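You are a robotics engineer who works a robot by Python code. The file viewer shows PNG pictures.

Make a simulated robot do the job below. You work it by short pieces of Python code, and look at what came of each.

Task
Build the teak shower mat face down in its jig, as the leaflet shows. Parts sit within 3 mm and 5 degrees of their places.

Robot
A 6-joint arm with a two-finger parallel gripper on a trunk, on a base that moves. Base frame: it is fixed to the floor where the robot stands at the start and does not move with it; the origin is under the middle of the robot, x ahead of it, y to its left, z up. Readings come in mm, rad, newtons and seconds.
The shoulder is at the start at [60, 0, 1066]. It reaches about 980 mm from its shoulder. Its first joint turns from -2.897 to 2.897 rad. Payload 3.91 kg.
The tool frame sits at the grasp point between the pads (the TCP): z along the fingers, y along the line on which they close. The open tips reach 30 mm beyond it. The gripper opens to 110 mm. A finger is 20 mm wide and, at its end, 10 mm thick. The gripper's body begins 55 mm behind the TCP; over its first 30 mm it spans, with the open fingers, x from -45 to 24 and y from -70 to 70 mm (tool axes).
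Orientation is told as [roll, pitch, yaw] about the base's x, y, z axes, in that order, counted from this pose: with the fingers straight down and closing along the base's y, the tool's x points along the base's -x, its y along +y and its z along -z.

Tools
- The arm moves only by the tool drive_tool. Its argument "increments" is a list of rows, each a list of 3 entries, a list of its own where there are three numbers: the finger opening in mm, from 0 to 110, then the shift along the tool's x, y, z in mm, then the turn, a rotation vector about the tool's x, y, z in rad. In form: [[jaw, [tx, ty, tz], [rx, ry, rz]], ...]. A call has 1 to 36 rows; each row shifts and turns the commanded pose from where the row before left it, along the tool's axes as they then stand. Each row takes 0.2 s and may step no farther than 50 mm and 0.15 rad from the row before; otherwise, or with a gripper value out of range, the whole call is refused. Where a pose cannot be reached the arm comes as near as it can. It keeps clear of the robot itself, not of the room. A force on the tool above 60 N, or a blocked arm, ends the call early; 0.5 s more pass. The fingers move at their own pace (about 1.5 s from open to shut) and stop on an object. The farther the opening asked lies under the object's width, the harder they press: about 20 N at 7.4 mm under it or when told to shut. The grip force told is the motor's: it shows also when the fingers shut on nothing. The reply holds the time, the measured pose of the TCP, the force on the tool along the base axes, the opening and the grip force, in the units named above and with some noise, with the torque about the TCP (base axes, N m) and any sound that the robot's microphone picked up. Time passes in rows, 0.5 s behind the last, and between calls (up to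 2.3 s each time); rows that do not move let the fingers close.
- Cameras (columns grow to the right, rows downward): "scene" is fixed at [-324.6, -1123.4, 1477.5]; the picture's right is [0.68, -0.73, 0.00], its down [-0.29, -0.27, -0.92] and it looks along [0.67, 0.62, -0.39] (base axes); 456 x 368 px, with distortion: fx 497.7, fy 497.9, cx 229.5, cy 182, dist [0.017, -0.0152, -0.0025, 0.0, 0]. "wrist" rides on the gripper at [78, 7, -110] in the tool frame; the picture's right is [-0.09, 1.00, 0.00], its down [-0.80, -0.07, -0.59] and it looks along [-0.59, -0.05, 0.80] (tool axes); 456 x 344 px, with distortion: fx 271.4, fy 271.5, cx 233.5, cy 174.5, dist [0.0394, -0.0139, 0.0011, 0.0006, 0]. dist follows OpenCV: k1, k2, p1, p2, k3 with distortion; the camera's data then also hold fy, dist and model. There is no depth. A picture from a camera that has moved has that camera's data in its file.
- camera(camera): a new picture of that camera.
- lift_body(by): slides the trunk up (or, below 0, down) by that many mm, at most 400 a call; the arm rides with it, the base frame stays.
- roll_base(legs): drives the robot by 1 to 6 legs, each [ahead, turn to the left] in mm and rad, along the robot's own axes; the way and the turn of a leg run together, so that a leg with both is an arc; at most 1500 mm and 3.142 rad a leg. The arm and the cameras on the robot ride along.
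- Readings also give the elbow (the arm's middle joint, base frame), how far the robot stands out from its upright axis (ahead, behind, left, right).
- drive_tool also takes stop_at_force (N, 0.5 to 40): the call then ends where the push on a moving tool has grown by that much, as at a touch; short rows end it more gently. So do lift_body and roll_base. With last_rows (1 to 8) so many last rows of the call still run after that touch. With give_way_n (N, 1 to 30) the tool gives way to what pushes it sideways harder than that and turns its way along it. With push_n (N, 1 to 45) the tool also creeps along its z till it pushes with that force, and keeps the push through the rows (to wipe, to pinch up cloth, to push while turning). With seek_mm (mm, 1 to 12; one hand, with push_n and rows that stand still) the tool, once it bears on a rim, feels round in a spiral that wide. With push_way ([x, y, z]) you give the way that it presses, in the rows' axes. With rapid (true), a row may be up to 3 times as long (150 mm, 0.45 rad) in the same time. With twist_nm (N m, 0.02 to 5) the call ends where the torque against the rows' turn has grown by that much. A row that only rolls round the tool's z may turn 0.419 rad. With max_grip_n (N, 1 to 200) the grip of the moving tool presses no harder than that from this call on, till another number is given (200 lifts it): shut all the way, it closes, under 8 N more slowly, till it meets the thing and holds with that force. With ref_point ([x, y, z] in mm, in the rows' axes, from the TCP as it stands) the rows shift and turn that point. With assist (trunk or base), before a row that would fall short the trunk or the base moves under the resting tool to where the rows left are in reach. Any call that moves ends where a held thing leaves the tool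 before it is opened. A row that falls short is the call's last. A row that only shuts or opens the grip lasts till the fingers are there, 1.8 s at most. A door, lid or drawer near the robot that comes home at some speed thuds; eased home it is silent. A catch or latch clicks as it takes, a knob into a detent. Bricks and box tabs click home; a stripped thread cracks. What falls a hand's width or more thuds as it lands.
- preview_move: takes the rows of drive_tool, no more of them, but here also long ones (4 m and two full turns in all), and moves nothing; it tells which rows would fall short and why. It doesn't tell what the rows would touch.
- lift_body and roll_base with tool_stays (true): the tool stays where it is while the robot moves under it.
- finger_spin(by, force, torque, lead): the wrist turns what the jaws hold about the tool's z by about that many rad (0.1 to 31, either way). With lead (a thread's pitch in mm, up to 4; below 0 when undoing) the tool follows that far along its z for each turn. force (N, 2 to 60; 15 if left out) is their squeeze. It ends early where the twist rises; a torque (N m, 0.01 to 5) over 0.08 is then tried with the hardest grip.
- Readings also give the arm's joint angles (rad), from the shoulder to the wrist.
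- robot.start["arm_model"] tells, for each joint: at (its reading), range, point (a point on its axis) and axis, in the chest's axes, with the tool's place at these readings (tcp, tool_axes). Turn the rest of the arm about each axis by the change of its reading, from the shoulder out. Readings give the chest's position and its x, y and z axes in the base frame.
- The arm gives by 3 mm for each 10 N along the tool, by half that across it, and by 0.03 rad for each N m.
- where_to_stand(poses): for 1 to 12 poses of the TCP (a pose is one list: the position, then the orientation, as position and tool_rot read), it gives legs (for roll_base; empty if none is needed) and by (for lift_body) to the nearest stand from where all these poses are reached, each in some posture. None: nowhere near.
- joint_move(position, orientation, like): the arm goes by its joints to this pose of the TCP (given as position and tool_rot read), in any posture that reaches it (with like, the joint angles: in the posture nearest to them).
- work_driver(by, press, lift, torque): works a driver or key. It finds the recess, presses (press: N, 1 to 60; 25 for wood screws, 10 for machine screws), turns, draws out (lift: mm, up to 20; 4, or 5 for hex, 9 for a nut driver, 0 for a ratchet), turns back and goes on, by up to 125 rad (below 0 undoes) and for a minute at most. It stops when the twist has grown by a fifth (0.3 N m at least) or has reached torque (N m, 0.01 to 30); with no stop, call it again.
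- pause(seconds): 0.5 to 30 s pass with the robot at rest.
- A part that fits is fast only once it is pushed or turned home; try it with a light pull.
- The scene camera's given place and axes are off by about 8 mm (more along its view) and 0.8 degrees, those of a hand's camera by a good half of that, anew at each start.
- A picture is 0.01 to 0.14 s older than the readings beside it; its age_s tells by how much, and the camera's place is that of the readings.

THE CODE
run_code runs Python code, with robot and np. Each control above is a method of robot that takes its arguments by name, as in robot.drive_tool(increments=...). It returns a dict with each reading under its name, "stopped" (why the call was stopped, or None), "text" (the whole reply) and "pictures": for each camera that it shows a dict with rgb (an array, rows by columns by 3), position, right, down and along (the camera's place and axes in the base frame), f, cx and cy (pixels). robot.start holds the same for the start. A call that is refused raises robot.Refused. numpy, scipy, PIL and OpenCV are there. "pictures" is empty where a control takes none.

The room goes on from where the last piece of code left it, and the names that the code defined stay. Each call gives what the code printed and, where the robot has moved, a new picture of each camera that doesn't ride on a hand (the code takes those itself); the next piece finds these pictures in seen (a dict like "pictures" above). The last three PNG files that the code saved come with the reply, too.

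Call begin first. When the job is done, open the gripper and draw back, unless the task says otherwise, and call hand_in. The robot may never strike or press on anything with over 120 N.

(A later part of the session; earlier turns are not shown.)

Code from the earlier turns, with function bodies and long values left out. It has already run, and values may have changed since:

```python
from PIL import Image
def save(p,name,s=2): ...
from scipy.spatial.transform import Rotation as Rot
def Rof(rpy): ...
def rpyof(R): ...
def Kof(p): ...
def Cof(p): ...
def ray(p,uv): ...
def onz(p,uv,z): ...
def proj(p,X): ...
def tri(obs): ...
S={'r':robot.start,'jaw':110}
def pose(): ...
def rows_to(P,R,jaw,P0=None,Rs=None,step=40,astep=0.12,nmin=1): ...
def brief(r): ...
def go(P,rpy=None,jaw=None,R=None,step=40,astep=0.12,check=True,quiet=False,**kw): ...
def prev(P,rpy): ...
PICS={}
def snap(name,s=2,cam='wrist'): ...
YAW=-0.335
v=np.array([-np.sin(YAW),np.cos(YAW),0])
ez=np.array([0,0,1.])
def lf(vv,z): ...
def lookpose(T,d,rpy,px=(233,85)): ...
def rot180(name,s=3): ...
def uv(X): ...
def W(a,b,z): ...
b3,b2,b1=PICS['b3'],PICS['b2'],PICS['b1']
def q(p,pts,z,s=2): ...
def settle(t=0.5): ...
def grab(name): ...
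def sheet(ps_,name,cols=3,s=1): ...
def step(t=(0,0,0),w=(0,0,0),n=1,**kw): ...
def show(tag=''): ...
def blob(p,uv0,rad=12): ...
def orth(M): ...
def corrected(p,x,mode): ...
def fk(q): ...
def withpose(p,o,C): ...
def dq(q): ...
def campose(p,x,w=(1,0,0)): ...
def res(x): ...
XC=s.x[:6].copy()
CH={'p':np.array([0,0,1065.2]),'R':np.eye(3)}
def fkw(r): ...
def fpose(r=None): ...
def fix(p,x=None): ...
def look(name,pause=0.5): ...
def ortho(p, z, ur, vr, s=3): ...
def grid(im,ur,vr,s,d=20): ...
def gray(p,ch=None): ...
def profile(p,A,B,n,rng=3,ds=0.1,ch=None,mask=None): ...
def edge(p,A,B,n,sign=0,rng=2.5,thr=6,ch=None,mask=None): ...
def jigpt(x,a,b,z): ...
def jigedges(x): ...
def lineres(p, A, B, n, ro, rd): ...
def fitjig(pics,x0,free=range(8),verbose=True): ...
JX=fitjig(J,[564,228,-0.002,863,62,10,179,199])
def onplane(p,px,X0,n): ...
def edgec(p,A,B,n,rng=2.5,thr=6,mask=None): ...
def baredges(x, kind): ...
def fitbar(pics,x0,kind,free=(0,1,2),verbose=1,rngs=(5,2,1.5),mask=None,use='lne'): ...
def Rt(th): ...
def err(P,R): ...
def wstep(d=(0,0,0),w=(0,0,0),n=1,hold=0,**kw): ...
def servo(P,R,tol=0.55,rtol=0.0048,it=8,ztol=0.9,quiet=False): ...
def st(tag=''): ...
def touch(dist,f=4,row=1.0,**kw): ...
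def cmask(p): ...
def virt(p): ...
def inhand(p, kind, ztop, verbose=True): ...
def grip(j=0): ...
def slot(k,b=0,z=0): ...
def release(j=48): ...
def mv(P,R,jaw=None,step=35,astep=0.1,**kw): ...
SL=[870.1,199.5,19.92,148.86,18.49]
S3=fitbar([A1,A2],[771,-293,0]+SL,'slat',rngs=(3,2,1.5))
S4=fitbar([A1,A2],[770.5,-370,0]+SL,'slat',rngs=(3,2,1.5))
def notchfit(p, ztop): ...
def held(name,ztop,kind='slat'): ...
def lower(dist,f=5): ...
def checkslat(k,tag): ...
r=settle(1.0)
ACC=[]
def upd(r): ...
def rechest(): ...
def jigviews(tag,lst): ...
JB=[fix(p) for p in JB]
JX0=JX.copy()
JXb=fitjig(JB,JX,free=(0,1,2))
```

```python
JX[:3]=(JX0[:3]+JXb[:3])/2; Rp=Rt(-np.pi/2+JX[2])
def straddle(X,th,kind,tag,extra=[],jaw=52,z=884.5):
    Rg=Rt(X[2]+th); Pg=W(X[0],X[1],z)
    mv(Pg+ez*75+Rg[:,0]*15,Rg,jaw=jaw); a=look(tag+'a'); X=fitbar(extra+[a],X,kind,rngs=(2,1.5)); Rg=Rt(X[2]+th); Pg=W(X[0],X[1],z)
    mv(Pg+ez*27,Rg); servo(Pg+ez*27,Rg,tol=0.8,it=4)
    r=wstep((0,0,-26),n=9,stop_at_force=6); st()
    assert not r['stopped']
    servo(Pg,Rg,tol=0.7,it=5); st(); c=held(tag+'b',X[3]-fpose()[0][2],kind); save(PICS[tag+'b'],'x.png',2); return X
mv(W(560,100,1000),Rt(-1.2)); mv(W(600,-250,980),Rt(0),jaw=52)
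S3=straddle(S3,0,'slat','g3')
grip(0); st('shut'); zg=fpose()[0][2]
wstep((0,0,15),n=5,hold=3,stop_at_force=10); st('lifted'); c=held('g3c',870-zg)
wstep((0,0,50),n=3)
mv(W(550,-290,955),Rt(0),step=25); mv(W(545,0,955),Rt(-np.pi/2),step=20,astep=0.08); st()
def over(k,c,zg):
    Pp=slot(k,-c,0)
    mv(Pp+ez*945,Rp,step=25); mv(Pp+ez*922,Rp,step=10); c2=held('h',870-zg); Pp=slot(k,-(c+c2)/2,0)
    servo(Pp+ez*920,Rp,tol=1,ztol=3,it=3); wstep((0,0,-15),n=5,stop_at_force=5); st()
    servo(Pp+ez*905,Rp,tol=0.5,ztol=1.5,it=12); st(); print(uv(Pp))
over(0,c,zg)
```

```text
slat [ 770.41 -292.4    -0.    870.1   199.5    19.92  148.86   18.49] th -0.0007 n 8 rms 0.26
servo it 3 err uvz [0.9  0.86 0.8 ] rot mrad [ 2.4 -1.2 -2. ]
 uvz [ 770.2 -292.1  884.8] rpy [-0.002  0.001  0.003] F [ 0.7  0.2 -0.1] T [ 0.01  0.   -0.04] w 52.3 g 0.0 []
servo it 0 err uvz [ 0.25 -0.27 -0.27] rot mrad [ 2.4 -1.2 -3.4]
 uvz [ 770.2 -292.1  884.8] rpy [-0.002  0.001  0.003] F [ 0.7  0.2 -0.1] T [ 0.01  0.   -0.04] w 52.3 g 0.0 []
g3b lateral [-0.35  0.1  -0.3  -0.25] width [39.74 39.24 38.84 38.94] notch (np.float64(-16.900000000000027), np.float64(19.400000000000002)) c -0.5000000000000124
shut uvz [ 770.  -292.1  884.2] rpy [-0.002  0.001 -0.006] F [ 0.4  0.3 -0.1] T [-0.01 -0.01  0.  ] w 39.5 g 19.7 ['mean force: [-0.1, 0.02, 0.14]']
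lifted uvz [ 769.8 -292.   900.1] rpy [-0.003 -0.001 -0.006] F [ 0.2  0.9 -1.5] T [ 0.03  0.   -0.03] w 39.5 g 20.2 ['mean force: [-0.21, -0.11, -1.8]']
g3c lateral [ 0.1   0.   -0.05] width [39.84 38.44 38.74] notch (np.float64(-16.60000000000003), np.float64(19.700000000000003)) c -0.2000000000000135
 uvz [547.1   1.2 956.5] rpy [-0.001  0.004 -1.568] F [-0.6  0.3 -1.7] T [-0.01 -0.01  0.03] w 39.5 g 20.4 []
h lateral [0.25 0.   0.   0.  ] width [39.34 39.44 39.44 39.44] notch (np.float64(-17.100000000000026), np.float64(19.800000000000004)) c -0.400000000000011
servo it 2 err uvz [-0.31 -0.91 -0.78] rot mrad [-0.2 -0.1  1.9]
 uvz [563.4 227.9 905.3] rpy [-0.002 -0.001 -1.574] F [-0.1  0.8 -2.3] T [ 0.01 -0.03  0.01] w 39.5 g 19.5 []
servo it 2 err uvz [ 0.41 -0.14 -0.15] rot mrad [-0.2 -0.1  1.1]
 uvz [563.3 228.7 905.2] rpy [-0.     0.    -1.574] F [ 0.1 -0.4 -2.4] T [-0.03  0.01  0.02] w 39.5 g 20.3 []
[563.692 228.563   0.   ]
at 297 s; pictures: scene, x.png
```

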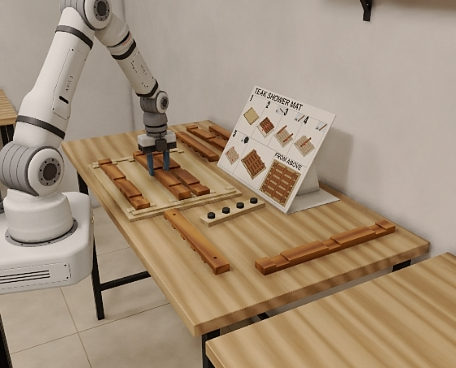

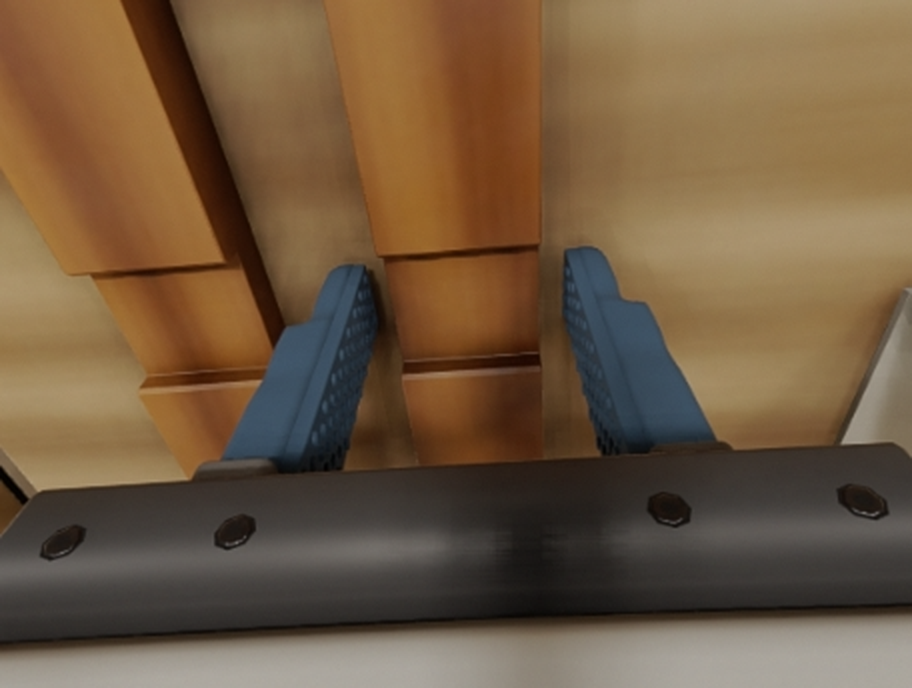

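```python
def setdown(zg):
    lower(11); z=fpose()[0][2]; print('expected',zg+12.2,'got',z)
    assert abs(z-(zg+12.2))<1.3 and S['r']['ft_force'][2]>2
    wstep((0,0,1.5),hold=2); release(49); st('open'); wstep((0,0,25),n=5,stop_at_force=5); st(); wstep((0,0,35),n=2); S['jaw']=110
setdown(zg); V3=checkslat(0,'k0')
mv(W(560,0,1000),Rt(-1.0)); mv(W(620,-330,980),Rt(0),jaw=52)
S4=straddle(S4,0,'slat','g4')
```

```text
touch uvz [565.3 229.2 901.3] rpy [-0.     0.    -1.574] F [ 0.4 -0.4 -1.5] T [0.   0.   0.06] w 39.5 g 20.1 ["stopped in row 11: the force on the tool changed by as much as was asked; the commanded pose now lies on the row's line, as far along as the tool got"]
0 uvz [565.2 229.3 900.6] rpy [-0.     0.    -1.574] F [-0.1 -0.4 -0.6] T [-0.05  0.    0.02] w 39.5 g 19.6 ['mean force: [-0.87, 0.31, 0.3]']
1 uvz [565.2 229.4 900.6] rpy [-0.001  0.001 -1.574] F [-4.5  0.4  2.4] T [0.15 0.05 0.07] w 39.5 g 19.5 ['mean force: [-2.89, 2.23, 3.23]']
2 uvz [565.3 229.5 900.6] rpy [ 0.001  0.002 -1.574] F [-4.4  1.7  5.1] T [ 0.09 -0.    0.14] w 39.5 g 20.3 ['mean force: [-3.14, 1.96, 5.25]']
expected 896.3959396820263 got 900.5734948329207
Traceback (most recent call last):
  File "code44", line 5, in <module>
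    setdown(zg); V3=checkslat(0,'k0')
    ~~~~~~~^^^^
  File "code44", line 3, in setdown
    assert abs(z-(zg+12.2))<1.3 and S['r']['ft_force'][2]>2
           ^^^^^^^^^^^^^^^^^^^^^^^^^^^^^^^^^^^^^^^^^^^^^^^^
AssertionError
at 303 s; pictures: scene
```

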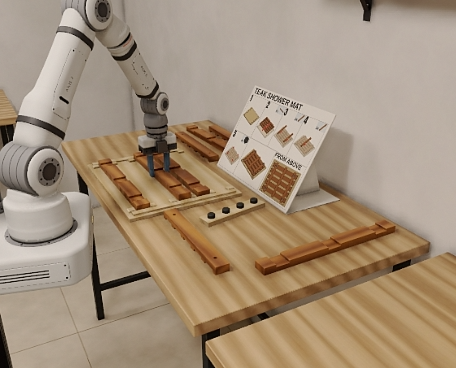

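```python
wstep((0,0,2.0),hold=2); st()
Pp=slot(0,0.3,0)
for k in range(10):
    e=Pp-fpose()[0]; e[2]=0
    d=e*0.6 if np.linalg.norm(e)>0.45 else e*0
    wstep(d-ez*(0.9 if np.linalg.norm(e)<0.9 else 0),hold=2); st(k)
    if S['r']['ft_force'][2]>5: break
```

```text
uvz [564.5 229.5 899.7] rpy [-0.002 -0.002 -1.574] F [-0.4  1.  -2. ] T [-0.02  0.06  0.02] w 39.5 g 19.9 ['mean force: [-1.17, 0.67, -1.15]']
0 uvz [564.3 228.8 900.3] rpy [-0.     0.    -1.574] F [-0.7  0.5 -0.9] T [-0.01  0.02  0.  ] w 39.5 g 20.2 ['mean force: [-0.17, 0.39, -1.69]']
1 uvz [563.8 227.8 899.3] rpy [-0.001 -0.002 -1.575] F [ 0.4  0.8 -0.9] T [-0.01  0.01 -0.02] w 39.5 g 20.1 ['mean force: [0.62, 0.54, -1.41]']
2 uvz [562.3 229.6 898.3] rpy [-0.001 -0.001 -1.574] F [-0.1 -0.  -0.9] T [-0.02 -0.03  0.01] w 39.5 g 20.0 ['mean force: [-0.24, 0.3, -1.67]']
3 uvz [564.3 229.2 898.7] rpy [-0.001  0.001 -1.577] F [-0.7 -0.8 -2. ] T [-0.01  0.02 -0.05] w 39.5 g 20.3 ['mean force: [-0.46, 0.04, -1.94]']
4 uvz [564.3 229.6 898.2] rpy [-0.001  0.    -1.574] F [-0.5 -0.1 -1.9] T [-0.03  0.03 -0.06] w 39.5 g 19.2 ['mean force: [-0.45, 0.31, -1.38]']
5 uvz [563.9 228.5 898.2] rpy [-0.     0.    -1.574] F [-0.3 -0.2 -2.9] T [ 0.04  0.   -0.03] w 39.5 g 20.1 ['mean force: [-0.01, 0.49, -2.23]']
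6 uvz [563.8 228.8 898. ] rpy [ 0.001  0.001 -1.574] F [ 0.8  2.1 -0.7] T [-0.07  0.06  0.02] w 39.5 g 19.8 ['mean force: [1.09, 1.99, -0.77]']
7 uvz [564.1 228.7 897.4] rpy [-0.001  0.003 -1.575] F [-0.4 -0.  -0.5] T [0.09 0.   0.01] w 39.5 g 20.1 ['mean force: [-0.08, 0.35, -1.3]']
8 uvz [563.9 228.7 897. ] rpy [-0.     0.005 -1.575] F [ 0.5  1.7 -0.1] T [ 0.17  0.01 -0.01] w 39.5 g 20.0 ['mean force: [1.02, 1.76, -0.82]']
9 uvz [563.4 228.4 896.7] rpy [-0.001  0.004 -1.575] F [0.9 2.  1. ] T [ 0.14  0.03 -0.01] w 39.5 g 20.0 ['mean force: [1.57, 2.07, 0.11]']
at 311 s; pictures: scene
```

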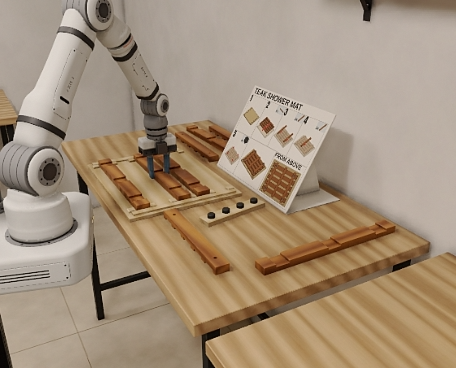

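```python
def meanF():
    r=S['r']; return uv(np.array(r.get('mean force',r['ft_force']),float))
def sink(Pp,zexp,f=4,n=24,dz=0.9,verbose=True):
    for k in range(n):
        P=fpose()[0]; e=Pp-P; e[2]=0; ne=np.linalg.norm(e); inside=P[2]<zexp+2.5
        d=e*0.6 if (ne>0.45 and not inside) else e*0
        wstep(d-ez*(dz if (ne<0.9 or inside or P[2]>zexp+8) else 0),hold=3)
        if verbose: st(k)
        if meanF()[2]>f: break
    z=fpose()[0][2]; print('expected',round(zexp,1),'got',round(z,1)); return z-zexp
def letgo(j=49):
    wstep((0,0,1.5),hold=2); release(j); st('open'); r=wstep((0,0,25),n=5,stop_at_force=5); st(); assert not r['stopped']; wstep((0,0,35),n=2); S['jaw']=110
d=sink(Pp,zg+12.2); assert abs(d)<1.3
letgo(); V3=checkslat(0,'k0')
mv(W(560,0,1000),Rt(-1.0)); mv(W(620,-330,980),Rt(0),jaw=52)
S4=straddle(S4,0,'slat','g4')
```

```text
0 uvz [563.6 228.2 895.9] rpy [-0.001  0.004 -1.575] F [-0.1  1.7  2.4] T [0.15 0.02 0.03] w 39.5 g 20.0 ['mean force: [1.49, 2.06, 2.55]']
1 uvz [563.6 228.2 895.9] rpy [-0.001  0.004 -1.575] F [0.5 1.8 7.7] T [ 0.15  0.11 -0.04] w 39.5 g 19.9 ['mean force: [1.48, 1.95, 8.09]']
expected 896.4 got 895.9
open uvz [563.2 228.4 895.9] rpy [-0.002  0.002 -1.575] F [0.2 0.6 0.7] T [0.   0.02 0.01] w 48.6 g 0.0 ['mean force: [0.11, -0.05, -0.03]']
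 uvz [562.5 228.4 918.9] rpy [-0.002  0.002 -1.575] F [ 0.  -0.3  0.2] T [-0.02  0.    0.01] w 48.6 g 0.2 []
slat [563.76 228.14   1.57 882.2  199.5   19.92 148.86  18.49] th 1.5681 n 13 rms 0.53
slot [563.691 228.263   0.   ]
slat [ 769.35 -369.21    0.01  870.1   199.5    19.92  148.86   18.49] th 0.0094 n 8 rms 0.17
servo it 0 err uvz [-0.59 -0.52  0.89] rot mrad [1.1 1.3 0.5]
 uvz [ 770.3 -367.9  885.1] rpy [-0.001 -0.001  0.009] F [-0.1  0.1  0.1] T [ 0.01 -0.05  0.03] w 52.4 g 0.0 []
servo it 3 err uvz [ 0.35 -0.39 -0.78] rot mrad [1.7 2.4 0.5]
 uvz [ 769.  -368.8  885.3] rpy [-0.002 -0.002  0.009] F [ 0.2  0.2 -0.5] T [-0.02 -0.03 -0.02] w 52.4 g 0.1 []
g4b lateral [0.8 0.8 0.8 0.8] width [40.04 39.04 39.44 39.44] notch (np.float64(-18.00000000000002), np.float64(18.3)) c -1.6000000000000103
at 334 s; pictures: scene, sheet.png, x.png
```

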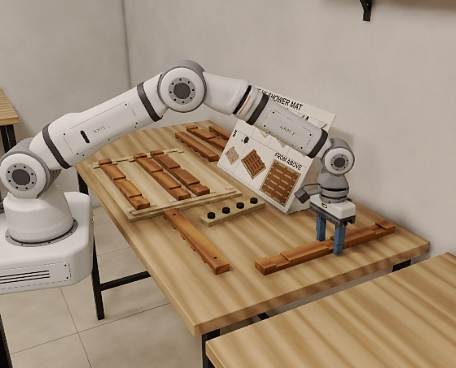

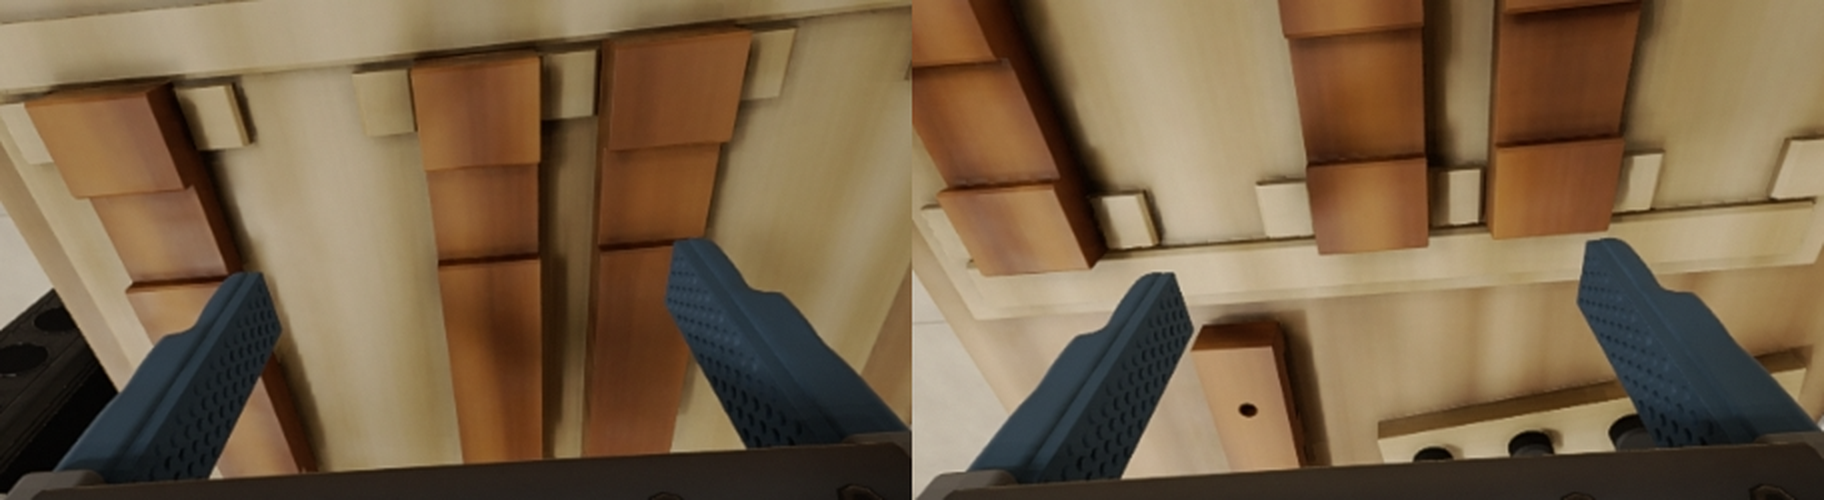

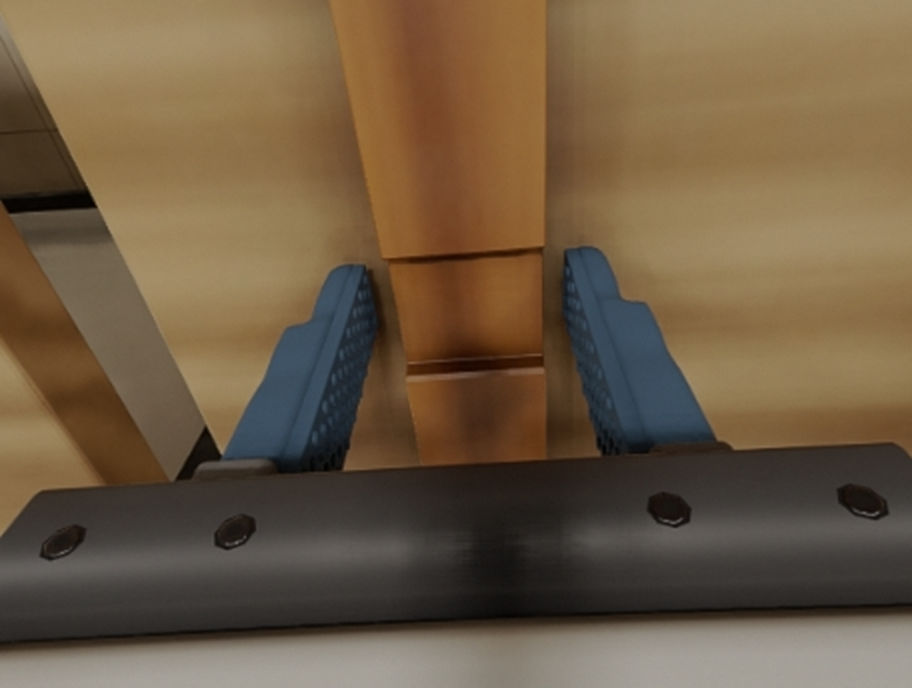

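```python
wstep((0,0,-0.9),hold=2); grip(0); st('shut'); zg=fpose()[0][2]
wstep((0,0,15),n=5,hold=3,stop_at_force=10); st('lifted'); c=held('g4c',870-zg)
wstep((0,0,50),n=3)
mv(W(560,-340,955),Rt(0),step=25); mv(W(555,0,955),Rt(-np.pi/2),step=20,astep=0.08); st()
def over(k,c,zg):
    Pp=slot(k,-c,0)
    mv(Pp+ez*945,Rp,step=25); mv(Pp+ez*922,Rp,step=10); c2=held('h',870-zg); Pp=slot(k,-(c+c2)/2,0)
    servo(Pp+ez*920,Rp,tol=1,ztol=3,it=3); wstep((0,0,-15),n=5,stop_at_force=5); st()
    servo(Pp+ez*904,Rp,tol=0.5,ztol=1.5,it=12); st(); print(uv(Pp)); return Pp
Pp=over(-1,c,zg)
d=sink(Pp,zg+12.2)
```

```text
shut uvz [ 769.  -370.5  884.9] rpy [-0.001 -0.001  0.009] F [-0.7 -0.5  0.6] T [-0.03  0.02 -0.03] w 39.5 g 20.0 ['mean force: [-0.08, 0.12, 0.01]']
lifted uvz [ 768.8 -369.9  899.8] rpy [0.    0.    0.009] F [-0.4  0.6 -2.6] T [-0.   -0.02  0.02] w 39.5 g 20.0 ['mean force: [0.18, 0.23, -1.63]']
g4c lateral [0.05 0.35 0.4  0.45] width [40.34 38.74 39.24 39.54] notch (np.float64(-18.40000000000002), np.float64(18.1)) c -1.9000000000000092
 uvz [555.6  -1.  957.1] rpy [ 0.002  0.    -1.565] F [ 0.5  0.6 -1.2] T [-0.   -0.05  0.01] w 39.5 g 19.8 []
h lateral [-0.25  0.4   0.4 ] width [39.54 39.84 39.84] notch (np.float64(-18.80000000000002), np.float64(18.200000000000003)) c -2.050000000000008
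servo it 1 err uvz [ 0.61  0.42 -0.84] rot mrad [ 3.3  2.6 -1.7]
 uvz [501.5 229.6 904.3] rpy [ 0.003 -0.003 -1.573] F [ 0.1 -0.6 -2. ] T [0.01 0.   0.02] w 39.5 g 19.6 []
servo it 1 err uvz [-0.34  0.36 -0.59] rot mrad [ 2.3  3.3 -0.5]
 uvz [502.  230.  904.6] rpy [ 0.003 -0.002 -1.573] F [ 0.4 -0.2 -2. ] T [ 0.02 -0.    0.01] w 39.5 g 20.3 []
[501.696 230.389   0.   ]
0 uvz [502.3 231.  904. ] rpy [ 0.003 -0.002 -1.571] F [ 0.5 -1.  -2. ] T [-0.03  0.04  0.  ] w 39.5 g 20.0 ['mean force: [-0.33, 0.03, -1.77]']
1 uvz [500.6 230.7 901.6] rpy [ 0.001 -0.004 -1.571] F [ 0.4 -0.5 -1.8] T [-0.01 -0.    0.  ] w 39.5 g 20.0 ['mean force: [-0.24, -0.07, -1.61]']
2 uvz [502.5 230.3 901.9] rpy [ 0.002 -0.003 -1.573] F [-0.   0.7 -1.8] T [-0.    0.01  0.04] w 39.5 g 20.3 ['mean force: [0.19, 0.02, -1.87]']
3 uvz [502.1 231.1 901.3] rpy [ 0.003 -0.002 -1.571] F [ 0.4  0.8 -1.9] T [-0.02 -0.02 -0.01] w 39.5 g 20.2 ['mean force: [-0.21, 0.2, -1.94]']
4 uvz [500.9 230.9 900.6] rpy [ 0.004 -0.003 -1.57 ] F [ 1.   0.7 -2.3] T [-0.04  0.04  0.03] w 39.5 g 20.3 ['mean force: [-0.01, -0.07, -2.16]']
5 uvz [500.4 229.4 900.6] rpy [ 0.003 -0.004 -1.571] F [ 0.4  0.7 -1.6] T [-0.05  0.    0.05] w 39.5 g 19.7 ['mean force: [0.03, 0.2, -1.78]']
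6 uvz [501.5 230.2 901.1] rpy [ 0.003 -0.002 -1.571] F [-0.2 -0.7 -0.7] T [0.01 0.   0.01] w 39.5 g 19.7 ['mean force: [0.14, -0.01, -1.98]']
7 uvz [500.9 230.2 900.2] rpy [ 0.002 -0.003 -1.571] F [-0.2 -0.2 -1.6] T [-0.01  0.01  0.02] w 39.5 g 20.1 ['mean force: [0.19, -0.18, -2.07]']
8 uvz [502.2 230.3 899. ] rpy [-0.    -0.003 -1.569] F [-2.3 -0.6 -1. ] T [0.   0.09 0.07] w 39.5 g 19.9 ['mean force: [-2.45, 0.66, -1.11]']
9 uvz [502.3 230.8 897.8] rpy [-0.002 -0.004 -1.57 ] F [-3.5  0.5 -0.7] T [-0.04  0.11  0.06] w 39.5 g 20.2 ['mean force: [-3.4, 1.22, -0.45]']
10 uvz [502.7 229.9 897. ] rpy [-0.    -0.003 -1.572] F [-2.1  0.9 -1.3] T [ 0.06  0.07 -0.03] w 39.5 g 20.0 ['mean force: [-2.34, 1.22, -0.93]']
11 uvz [502.5 229.8 896.3] rpy [-0.002 -0.004 -1.571] F [-3.4  0.4  0.5] T [0.08 0.09 0.02] w 39.5 g 20.1 ['mean force: [-4.06, 1.07, -0.37]']
12 uvz [502.7 229.9 896.3] rpy [-0.    -0.002 -1.571] F [-3.9  2.8 -0.1] T [0.09 0.12 0.09] w 39.5 g 20.3 ['mean force: [-2.5, 2.54, 0.91]']
13 uvz [502.7 229.9 896.3] rpy [-0.    -0.002 -1.571] F [-3.5  1.5  3.4] T [-0.04  0.09 -0.01] w 39.5 g 20.4 ['mean force: [-2.78, 2.36, 3.7]']
14 uvz [502.7 229.9 896.3] rpy [-0.    -0.002 -1.571] F [-2.9  1.6  3.2] T [-0.06  0.12 -0.03] w 39.5 g 20.1 ['mean force: [-2.73, 2.2, 3.13]']
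15 uvz [502.5 229.8 895.8] rpy [-0.001 -0.003 -1.571] F [-2.4  0.8  8.4] T [ 0.06  0.15 -0.01] w 39.5 g 19.9 ['mean force: [-2.87, 2.2, 8.36]']
expected 897.1 got 895.8
at 369 s; pictures: scene
```

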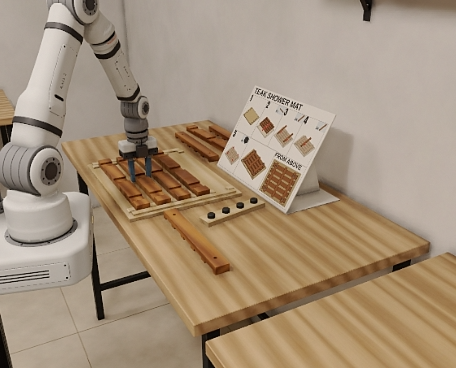

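```python
letgo(48); V4=checkslat(-1,'km1')
mv(W(470,0,1050),Rt(-2.2)); mv(W(450,-100,1050),Rt(-3.1)); B1=look('B1')
mv(W(450,-180,1100),Rt(-3.4)); B2=look('B2'); sheet([B1,B2],'x.png',2,2); print(S['r']['text'])
```

```text
open uvz [502.4 230.  896.6] rpy [ 0.002 -0.003 -1.571] F [-0.6  0.1 -0.1] T [-0.03  0.01 -0.01] w 47.7 g 0.0 ['mean force: [0.2, 0.03, 0.2]']
 uvz [502.9 229.1 919.2] rpy [ 0.002 -0.003 -1.572] F [ 0.4 -0.3 -0.2] T [0.03 0.02 0.  ] w 47.7 g 0.0 []
slat [502.17 228.83   1.57 882.2  199.5   19.92 148.86  18.49] th 1.5677 n 13 rms 0.68
slot [501.691 228.414   0.   ]
t: 384.7
position: [365.4, -317.9, 1101.4]
tool_rot: [0.001, 0.003, 2.541]
ft_force: [-0.4, 0.3, -0.1]
mean force: [0.16, -0.32, 0.04]
wrist_torque: [-0.01, 0.0, 0.02]
width: 110.0
grip_force: 0.0
joint angles: [0.204, -0.131, 0.0, 2.253, 0.0, 1.018, 2.934]
elbow: [132.5, -73.0, 1467.2]
trunk travel left (down, up): [-490.0, 120.0]
robot x, y, heading: [94.1, -51.4, -0.605]
stands out: [477.0, 260.0, 263.0, 263.0]
chest position: [94.1, -50.9, 1065.8]
chest axes: [[0.823, -0.568, 0.0], [0.568, 0.823, 0.0], [0.0, 0.0, 1.0]]
at 385 s; pictures: scene, sheet.png, x.png
```

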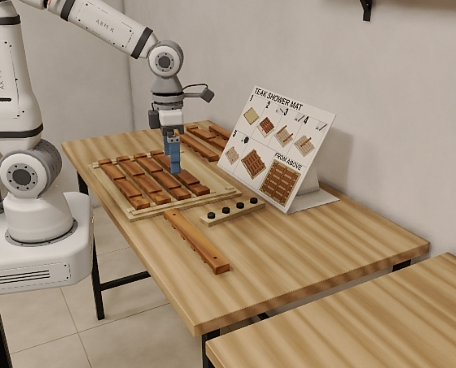

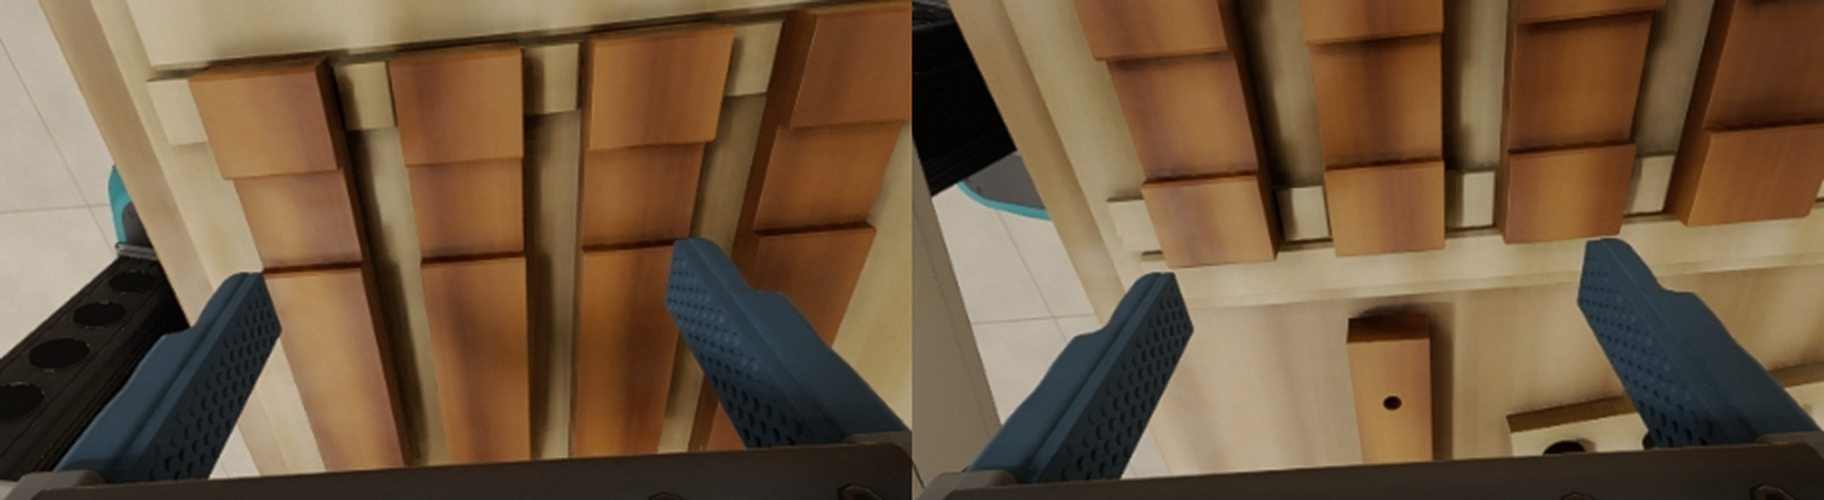

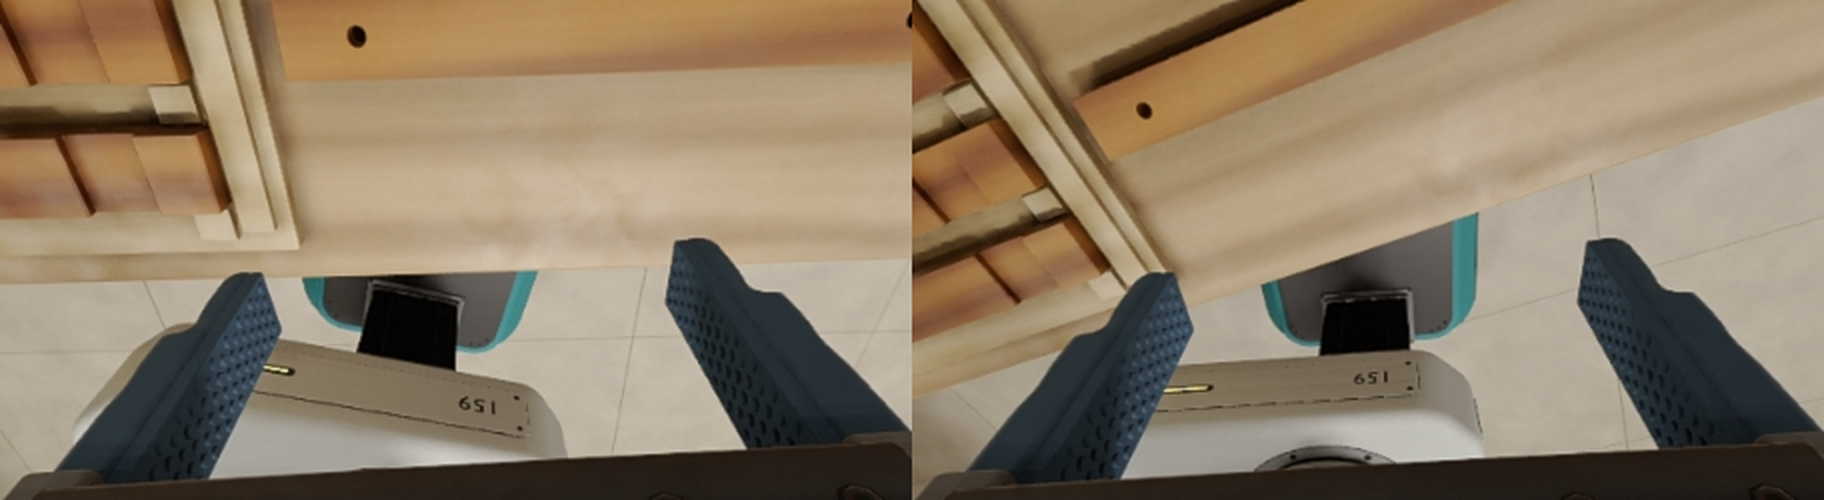

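```python
for a,b in (((520,428),(1409-912,388)),((518,397),(1409-912,363)),((294,372),(1213-912,387))):
    X,e=tri([(B1,(a[0]/2,a[1]/2)),(B2,(b[0]/2,b[1]/2))]); print(CH['R'].T@(X-CH['p']*[1,1,0]),e)
print('table edge',uv(onz(B1,(450/2,272/2),850)),uv(onz(B1,(20/2,283/2),850)))
X0=CH['R']@np.array([170,0,0])+CH['p']*[1,1,0]
for px in ((400,358),(530,385)): print(CH['R'].T@(onplane(B1,(px[0]/2,px[1]/2),X0,CH['R'][:,0])-CH['p']*[1,1,0]))
def rawfix(p):
    C=orth(Cof(p)); return withpose(p,p['position']+C@XC[:3],C@Rot.from_rotvec(XC[3:]).as_matrix())
b3f=rawfix(b3); q(b3f,dict(r2a=(380,322),r2hole=(418,322),s5a=(379,404),s5mid=(573,386),r3a=(415,447),r3b=(714,432)),871)
```

```text
[174.403 -72.805 880.952] [array([-0.1,  0.2]), array([ 0. , -0.2])]
[173.152 -74.198 847.173] [array([-0.1,  0.4]), array([ 0. , -0.4])]
[171.301  88.422 860.857] [array([-0.1,  0.2]), array([ 0. , -0.1])]
table edge [363.815 -88.423 850.   ] [364.433 183.377 850.   ]
[170.     17.817 821.685]
[170.    -86.951 825.209]
r2a [798. 297. 871.]
r2hole [801. 333. 871.]
s5a [894. 280. 871.]
s5mid [887. 480. 871.]
r3a [956. 309. 871.]
r3b [960. 629. 871.]
at 385 s; pictures: none, as the robot has not moved
```

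```python
mv(W(470,-100,1120),Rt(-1.8)); mv(W(480,-100,1120),Rt(-0.2))
S['acc']=False
r=upd(robot.roll_base(legs=[[-110,0],[0,0.9]],stop_at_force=15)); print(r['stopped'],r['robot x, y, heading'])
def restand():
    ACC.clear(); S['acc']=True; settle(0.7); rechest()
restand(); st()
mv(W(250,330,1150),Rof([0,0,YAW+1.3])); p=look('fl'); save(p,'x.png',2)
```

```text
None [3.7, 6.6, 0.301]
heading 0.29759 0.0 1 chest [   4.867    8.564 1065.713] [0. 0. 0.] reported [   4.7    7.5 1065.8] rot diff mrad [-2.287  0.493  0.723] 1
 uvz [ 299.5  250.1 1121.7] rpy [-0.004  0.004  0.703] F [-1.   0.4  0.6] T [-0.01 -0.03  0.02] w 110.0 g 0.2 ['mean force: [-0.08, -0.13, -0.01]']
at 405 s; pictures: scene, x.png
```

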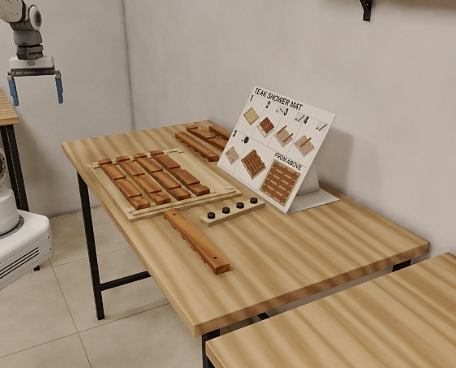

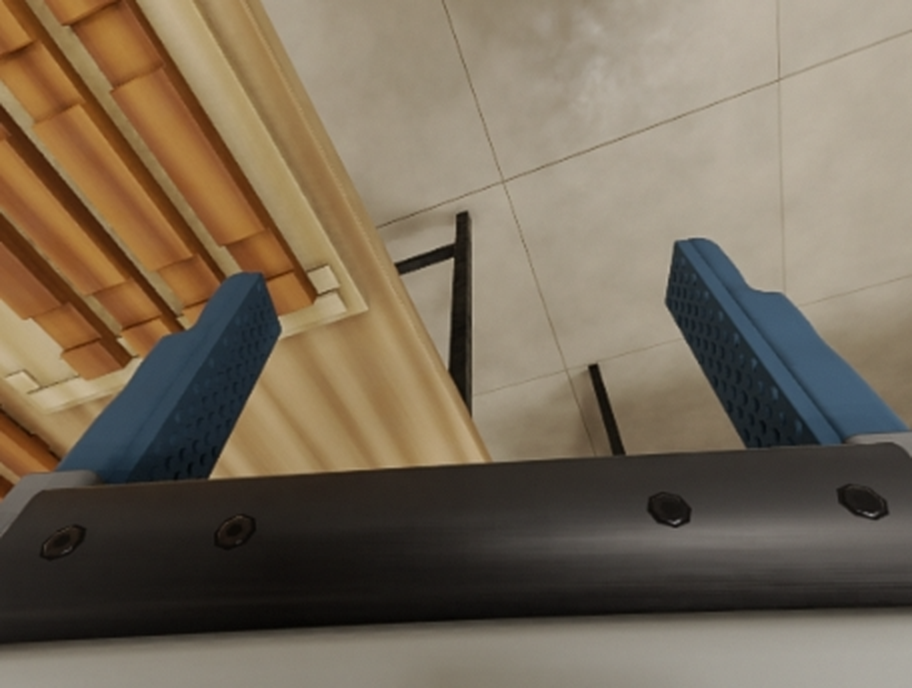

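```python
def basepose():
    r=S['r']; A=np.array(r['chest axes']); return uv(np.array(r['chest position']))[:2],np.arctan2(A[0,1],A[0,0])-YAW
S['acc']=False
b,h=basepose(); tgt=np.array([60,390.]); d=tgt-b; a=np.arctan2(d[1],d[0])
r=upd(robot.roll_base(legs=[[0,float(a-h)],[float(np.linalg.norm(d)),0],[0,float(-a)]])); print(r['stopped'],basepose())
b,h=basepose()
if abs(h)>0.015: r=upd(robot.roll_base(legs=[[0,float(-h)]])); b,h=basepose(); print(b,h)
r=upd(robot.roll_base(legs=[[float(162-b[0]),0]],stop_at_force=15)); print(r['stopped'],basepose()); print(r['text'])
restand(); st()
```

```text
None (array([ 61.712, 407.333]), np.float64(-0.004902776348592541))
None (array([160.08 , 406.422]), np.float64(-0.008414095050137627))
t: 417.0
position: [688.3, 306.9, 1150.4]
tool_rot: [-0.002, 0.0, 0.321]
ft_force: [0.5, 0.5, -0.1]
wrist_torque: [0.02, -0.01, 0.0]
width: 110.0
grip_force: 0.0
joint angles: [-0.33, -0.113, 0.0, 2.091, -0.002, 1.162, -0.332]
elbow: [334.6, 312.1, 1469.0]
trunk travel left (down, up): [-490.0, 120.0]
robot x, y, heading: [280.3, 332.0, -0.342]
stands out: [443.0, 260.0, 263.0, 263.0]
chest position: [284.8, 331.2, 1065.7]
chest axes: [[0.9416, -0.3367, -0.0006], [0.3367, 0.9416, 0.0], [0.0006, -0.0002, 1.0]]
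heading -0.34341 0.0 1 chest [ 283.86   332.481 1065.441] [0. 0. 0.] reported [ 284.4  331.3 1065.7] rot diff mrad [ 0.011 -0.039  2.237] 1
 uvz [ 548.6  516.2 1150.6] rpy [-0.002 -0.001  0.654] F [-0.4  0.1 -0.7] T [-0.02 -0.02 -0.03] w 110.0 g 0.1 ['mean force: [-0.27, 0.17, 0.15]']
at 418 s; pictures: scene
```

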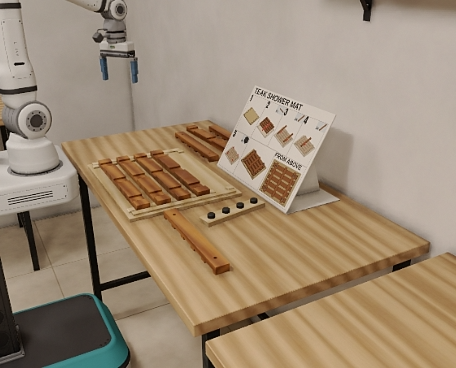

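```python
mv(W(700,480,1080),Rt(0)); mv(W(830,470,1040),Rt(0)); C1=look('C1')
mv(W(830,520,1040),Rt(-0.8)); mv(W(880,560,1000),Rt(-np.pi/2)); C2=look('C2')
mv(W(880,420,1000),Rt(-np.pi/2)); C3=look('C3'); rechest(); C1,C2,C3=[fix(p) for p in (C1,C2,C3)]
sheet([C1,C2,C3],'sheet.png',2,2)
ur=(760,1040); vr=(260,700)
Image.fromarray(np.vstack([np.hstack([grid(ortho(p,871,ur,vr,1.8),ur,vr,1.8,40) for p in ps_]) for ps_ in ((C1,C2),(C3,C3))])).save('o.png')
```

```text
heading -0.34336 4e-05 2 chest [ 284.117  332.158 1064.834] [0.461 0.452 0.475] reported [ 284.744  331.978 1064.878] rot diff mrad [-0.068 -0.274  0.623] 9
at 428 s; pictures: scene, sheet.png, o.png
```

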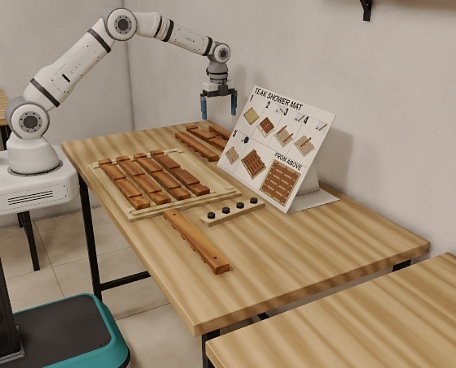

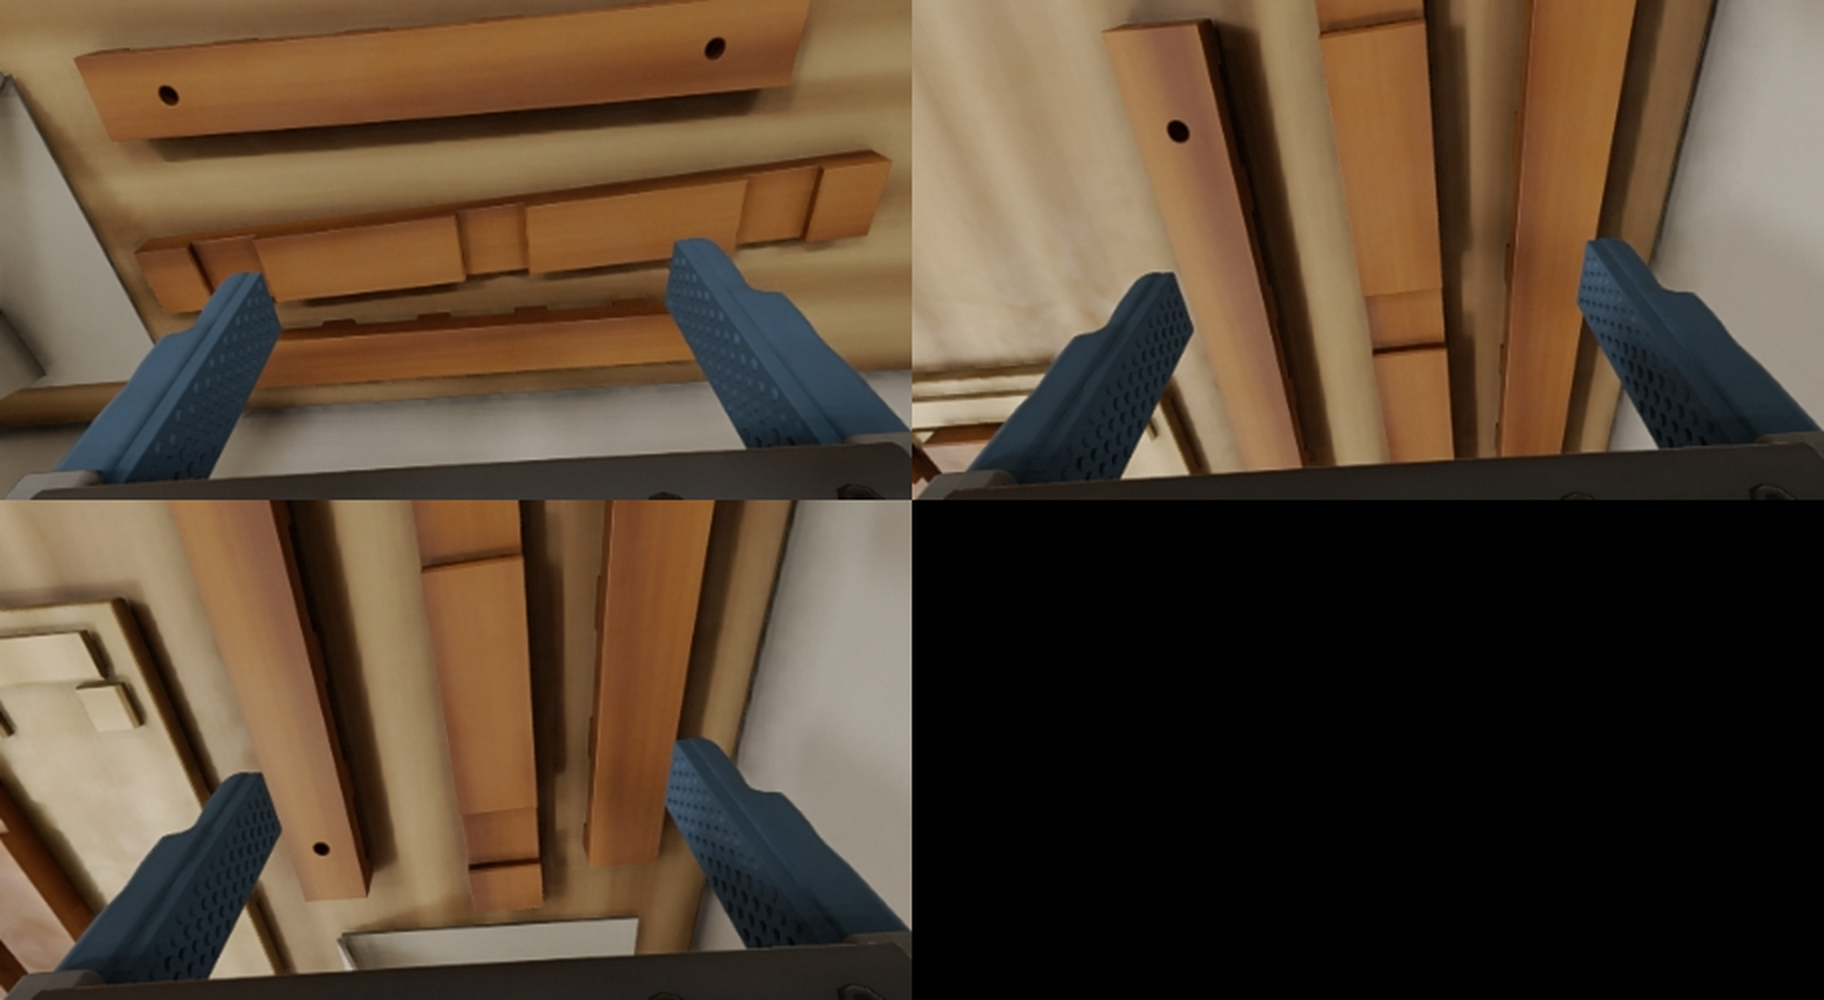

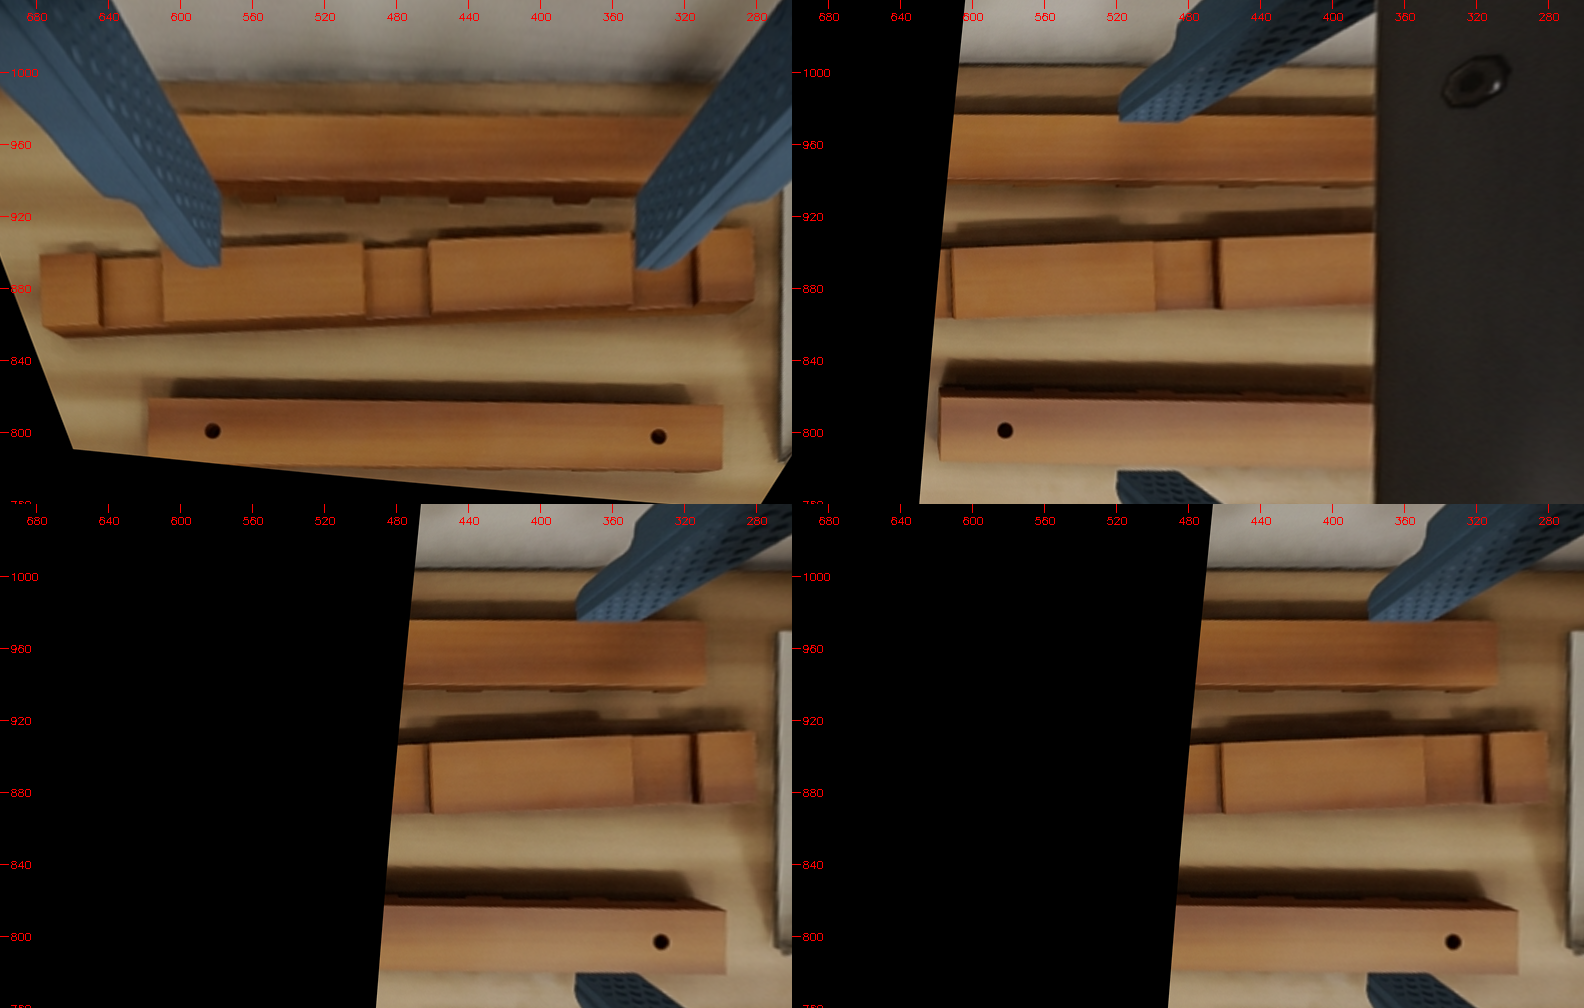

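```python
RL=[871.9,159.9,18.0,0,0]
S5=fitbar([C1,C2,C3],[886,479.5,np.pi/2+0.035]+SL,'slat',rngs=(3,2,1.5))
R2=fitbar([C1,C2,C3],[799.5,458,np.pi/2-0.013]+RL,'rail',rngs=(3,2,1.5))
R3=fitbar([C1,C2,C3],[958,468,np.pi/2]+RL,'rail',rngs=(3,2,1.5))
q_=virt(C1)
for px in ((42,490),(897,443),(0,535),(912,462)): print(uv(onplane(q_,(px[0]/2,px[1]/2),W(0,24,0),v)))
S5=straddle(S5,-np.pi,'slat','g5',extra=[C1,C2,C3])
```

```text
slat [887.06 479.67   1.61 870.1  199.5   19.92 148.86  18.49] th 1.6072 n 41 rms 0.49
rail [799.13 458.     1.56 871.9  159.9   18.     0.     0.  ] th 1.5552 n 36 rms 0.42
rail [955.99 274.1    1.56 871.9  159.9   18.     0.     0.  ] th 1.5639 n 15 rms 0.31
[-53.231  24.     56.534]
[54.758 24.    56.581]
[-54.059  24.     63.211]
[54.595 24.    59.562]
slat [887.11 479.81   1.61 870.1  199.5   19.92 148.86  18.49] th 1.6074 n 49 rms 0.47
servo it 3 err uvz [ 0.16  0.63 -0.67] rot mrad [ 1.7 -3.4  3.6]
 uvz [889.3 480.4 885.4] rpy [-0.002 -0.001 -1.536] F [ 1.   0.1 -1.2] T [-0.02  0.02  0.  ] w 52.5 g 0.1 []
servo it 2 err uvz [ 0.32  0.27 -0.63] rot mrad [ 1.6 -2.9  2.2]
 uvz [886.8 479.5 885.1] rpy [-0.003 -0.002 -1.536] F [-0.6 -0.3  0.6] T [-0.02  0.05  0.01] w 52.5 g 0.0 []
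g5b lateral [-0.1  -0.25 -0.25 -0.3 ] width [39.44 39.34 39.34 39.24] notch (np.float64(-16.50000000000003), np.float64(20.200000000000003)) c 0.09999999999998721
at 435 s; pictures: scene, x.png
```

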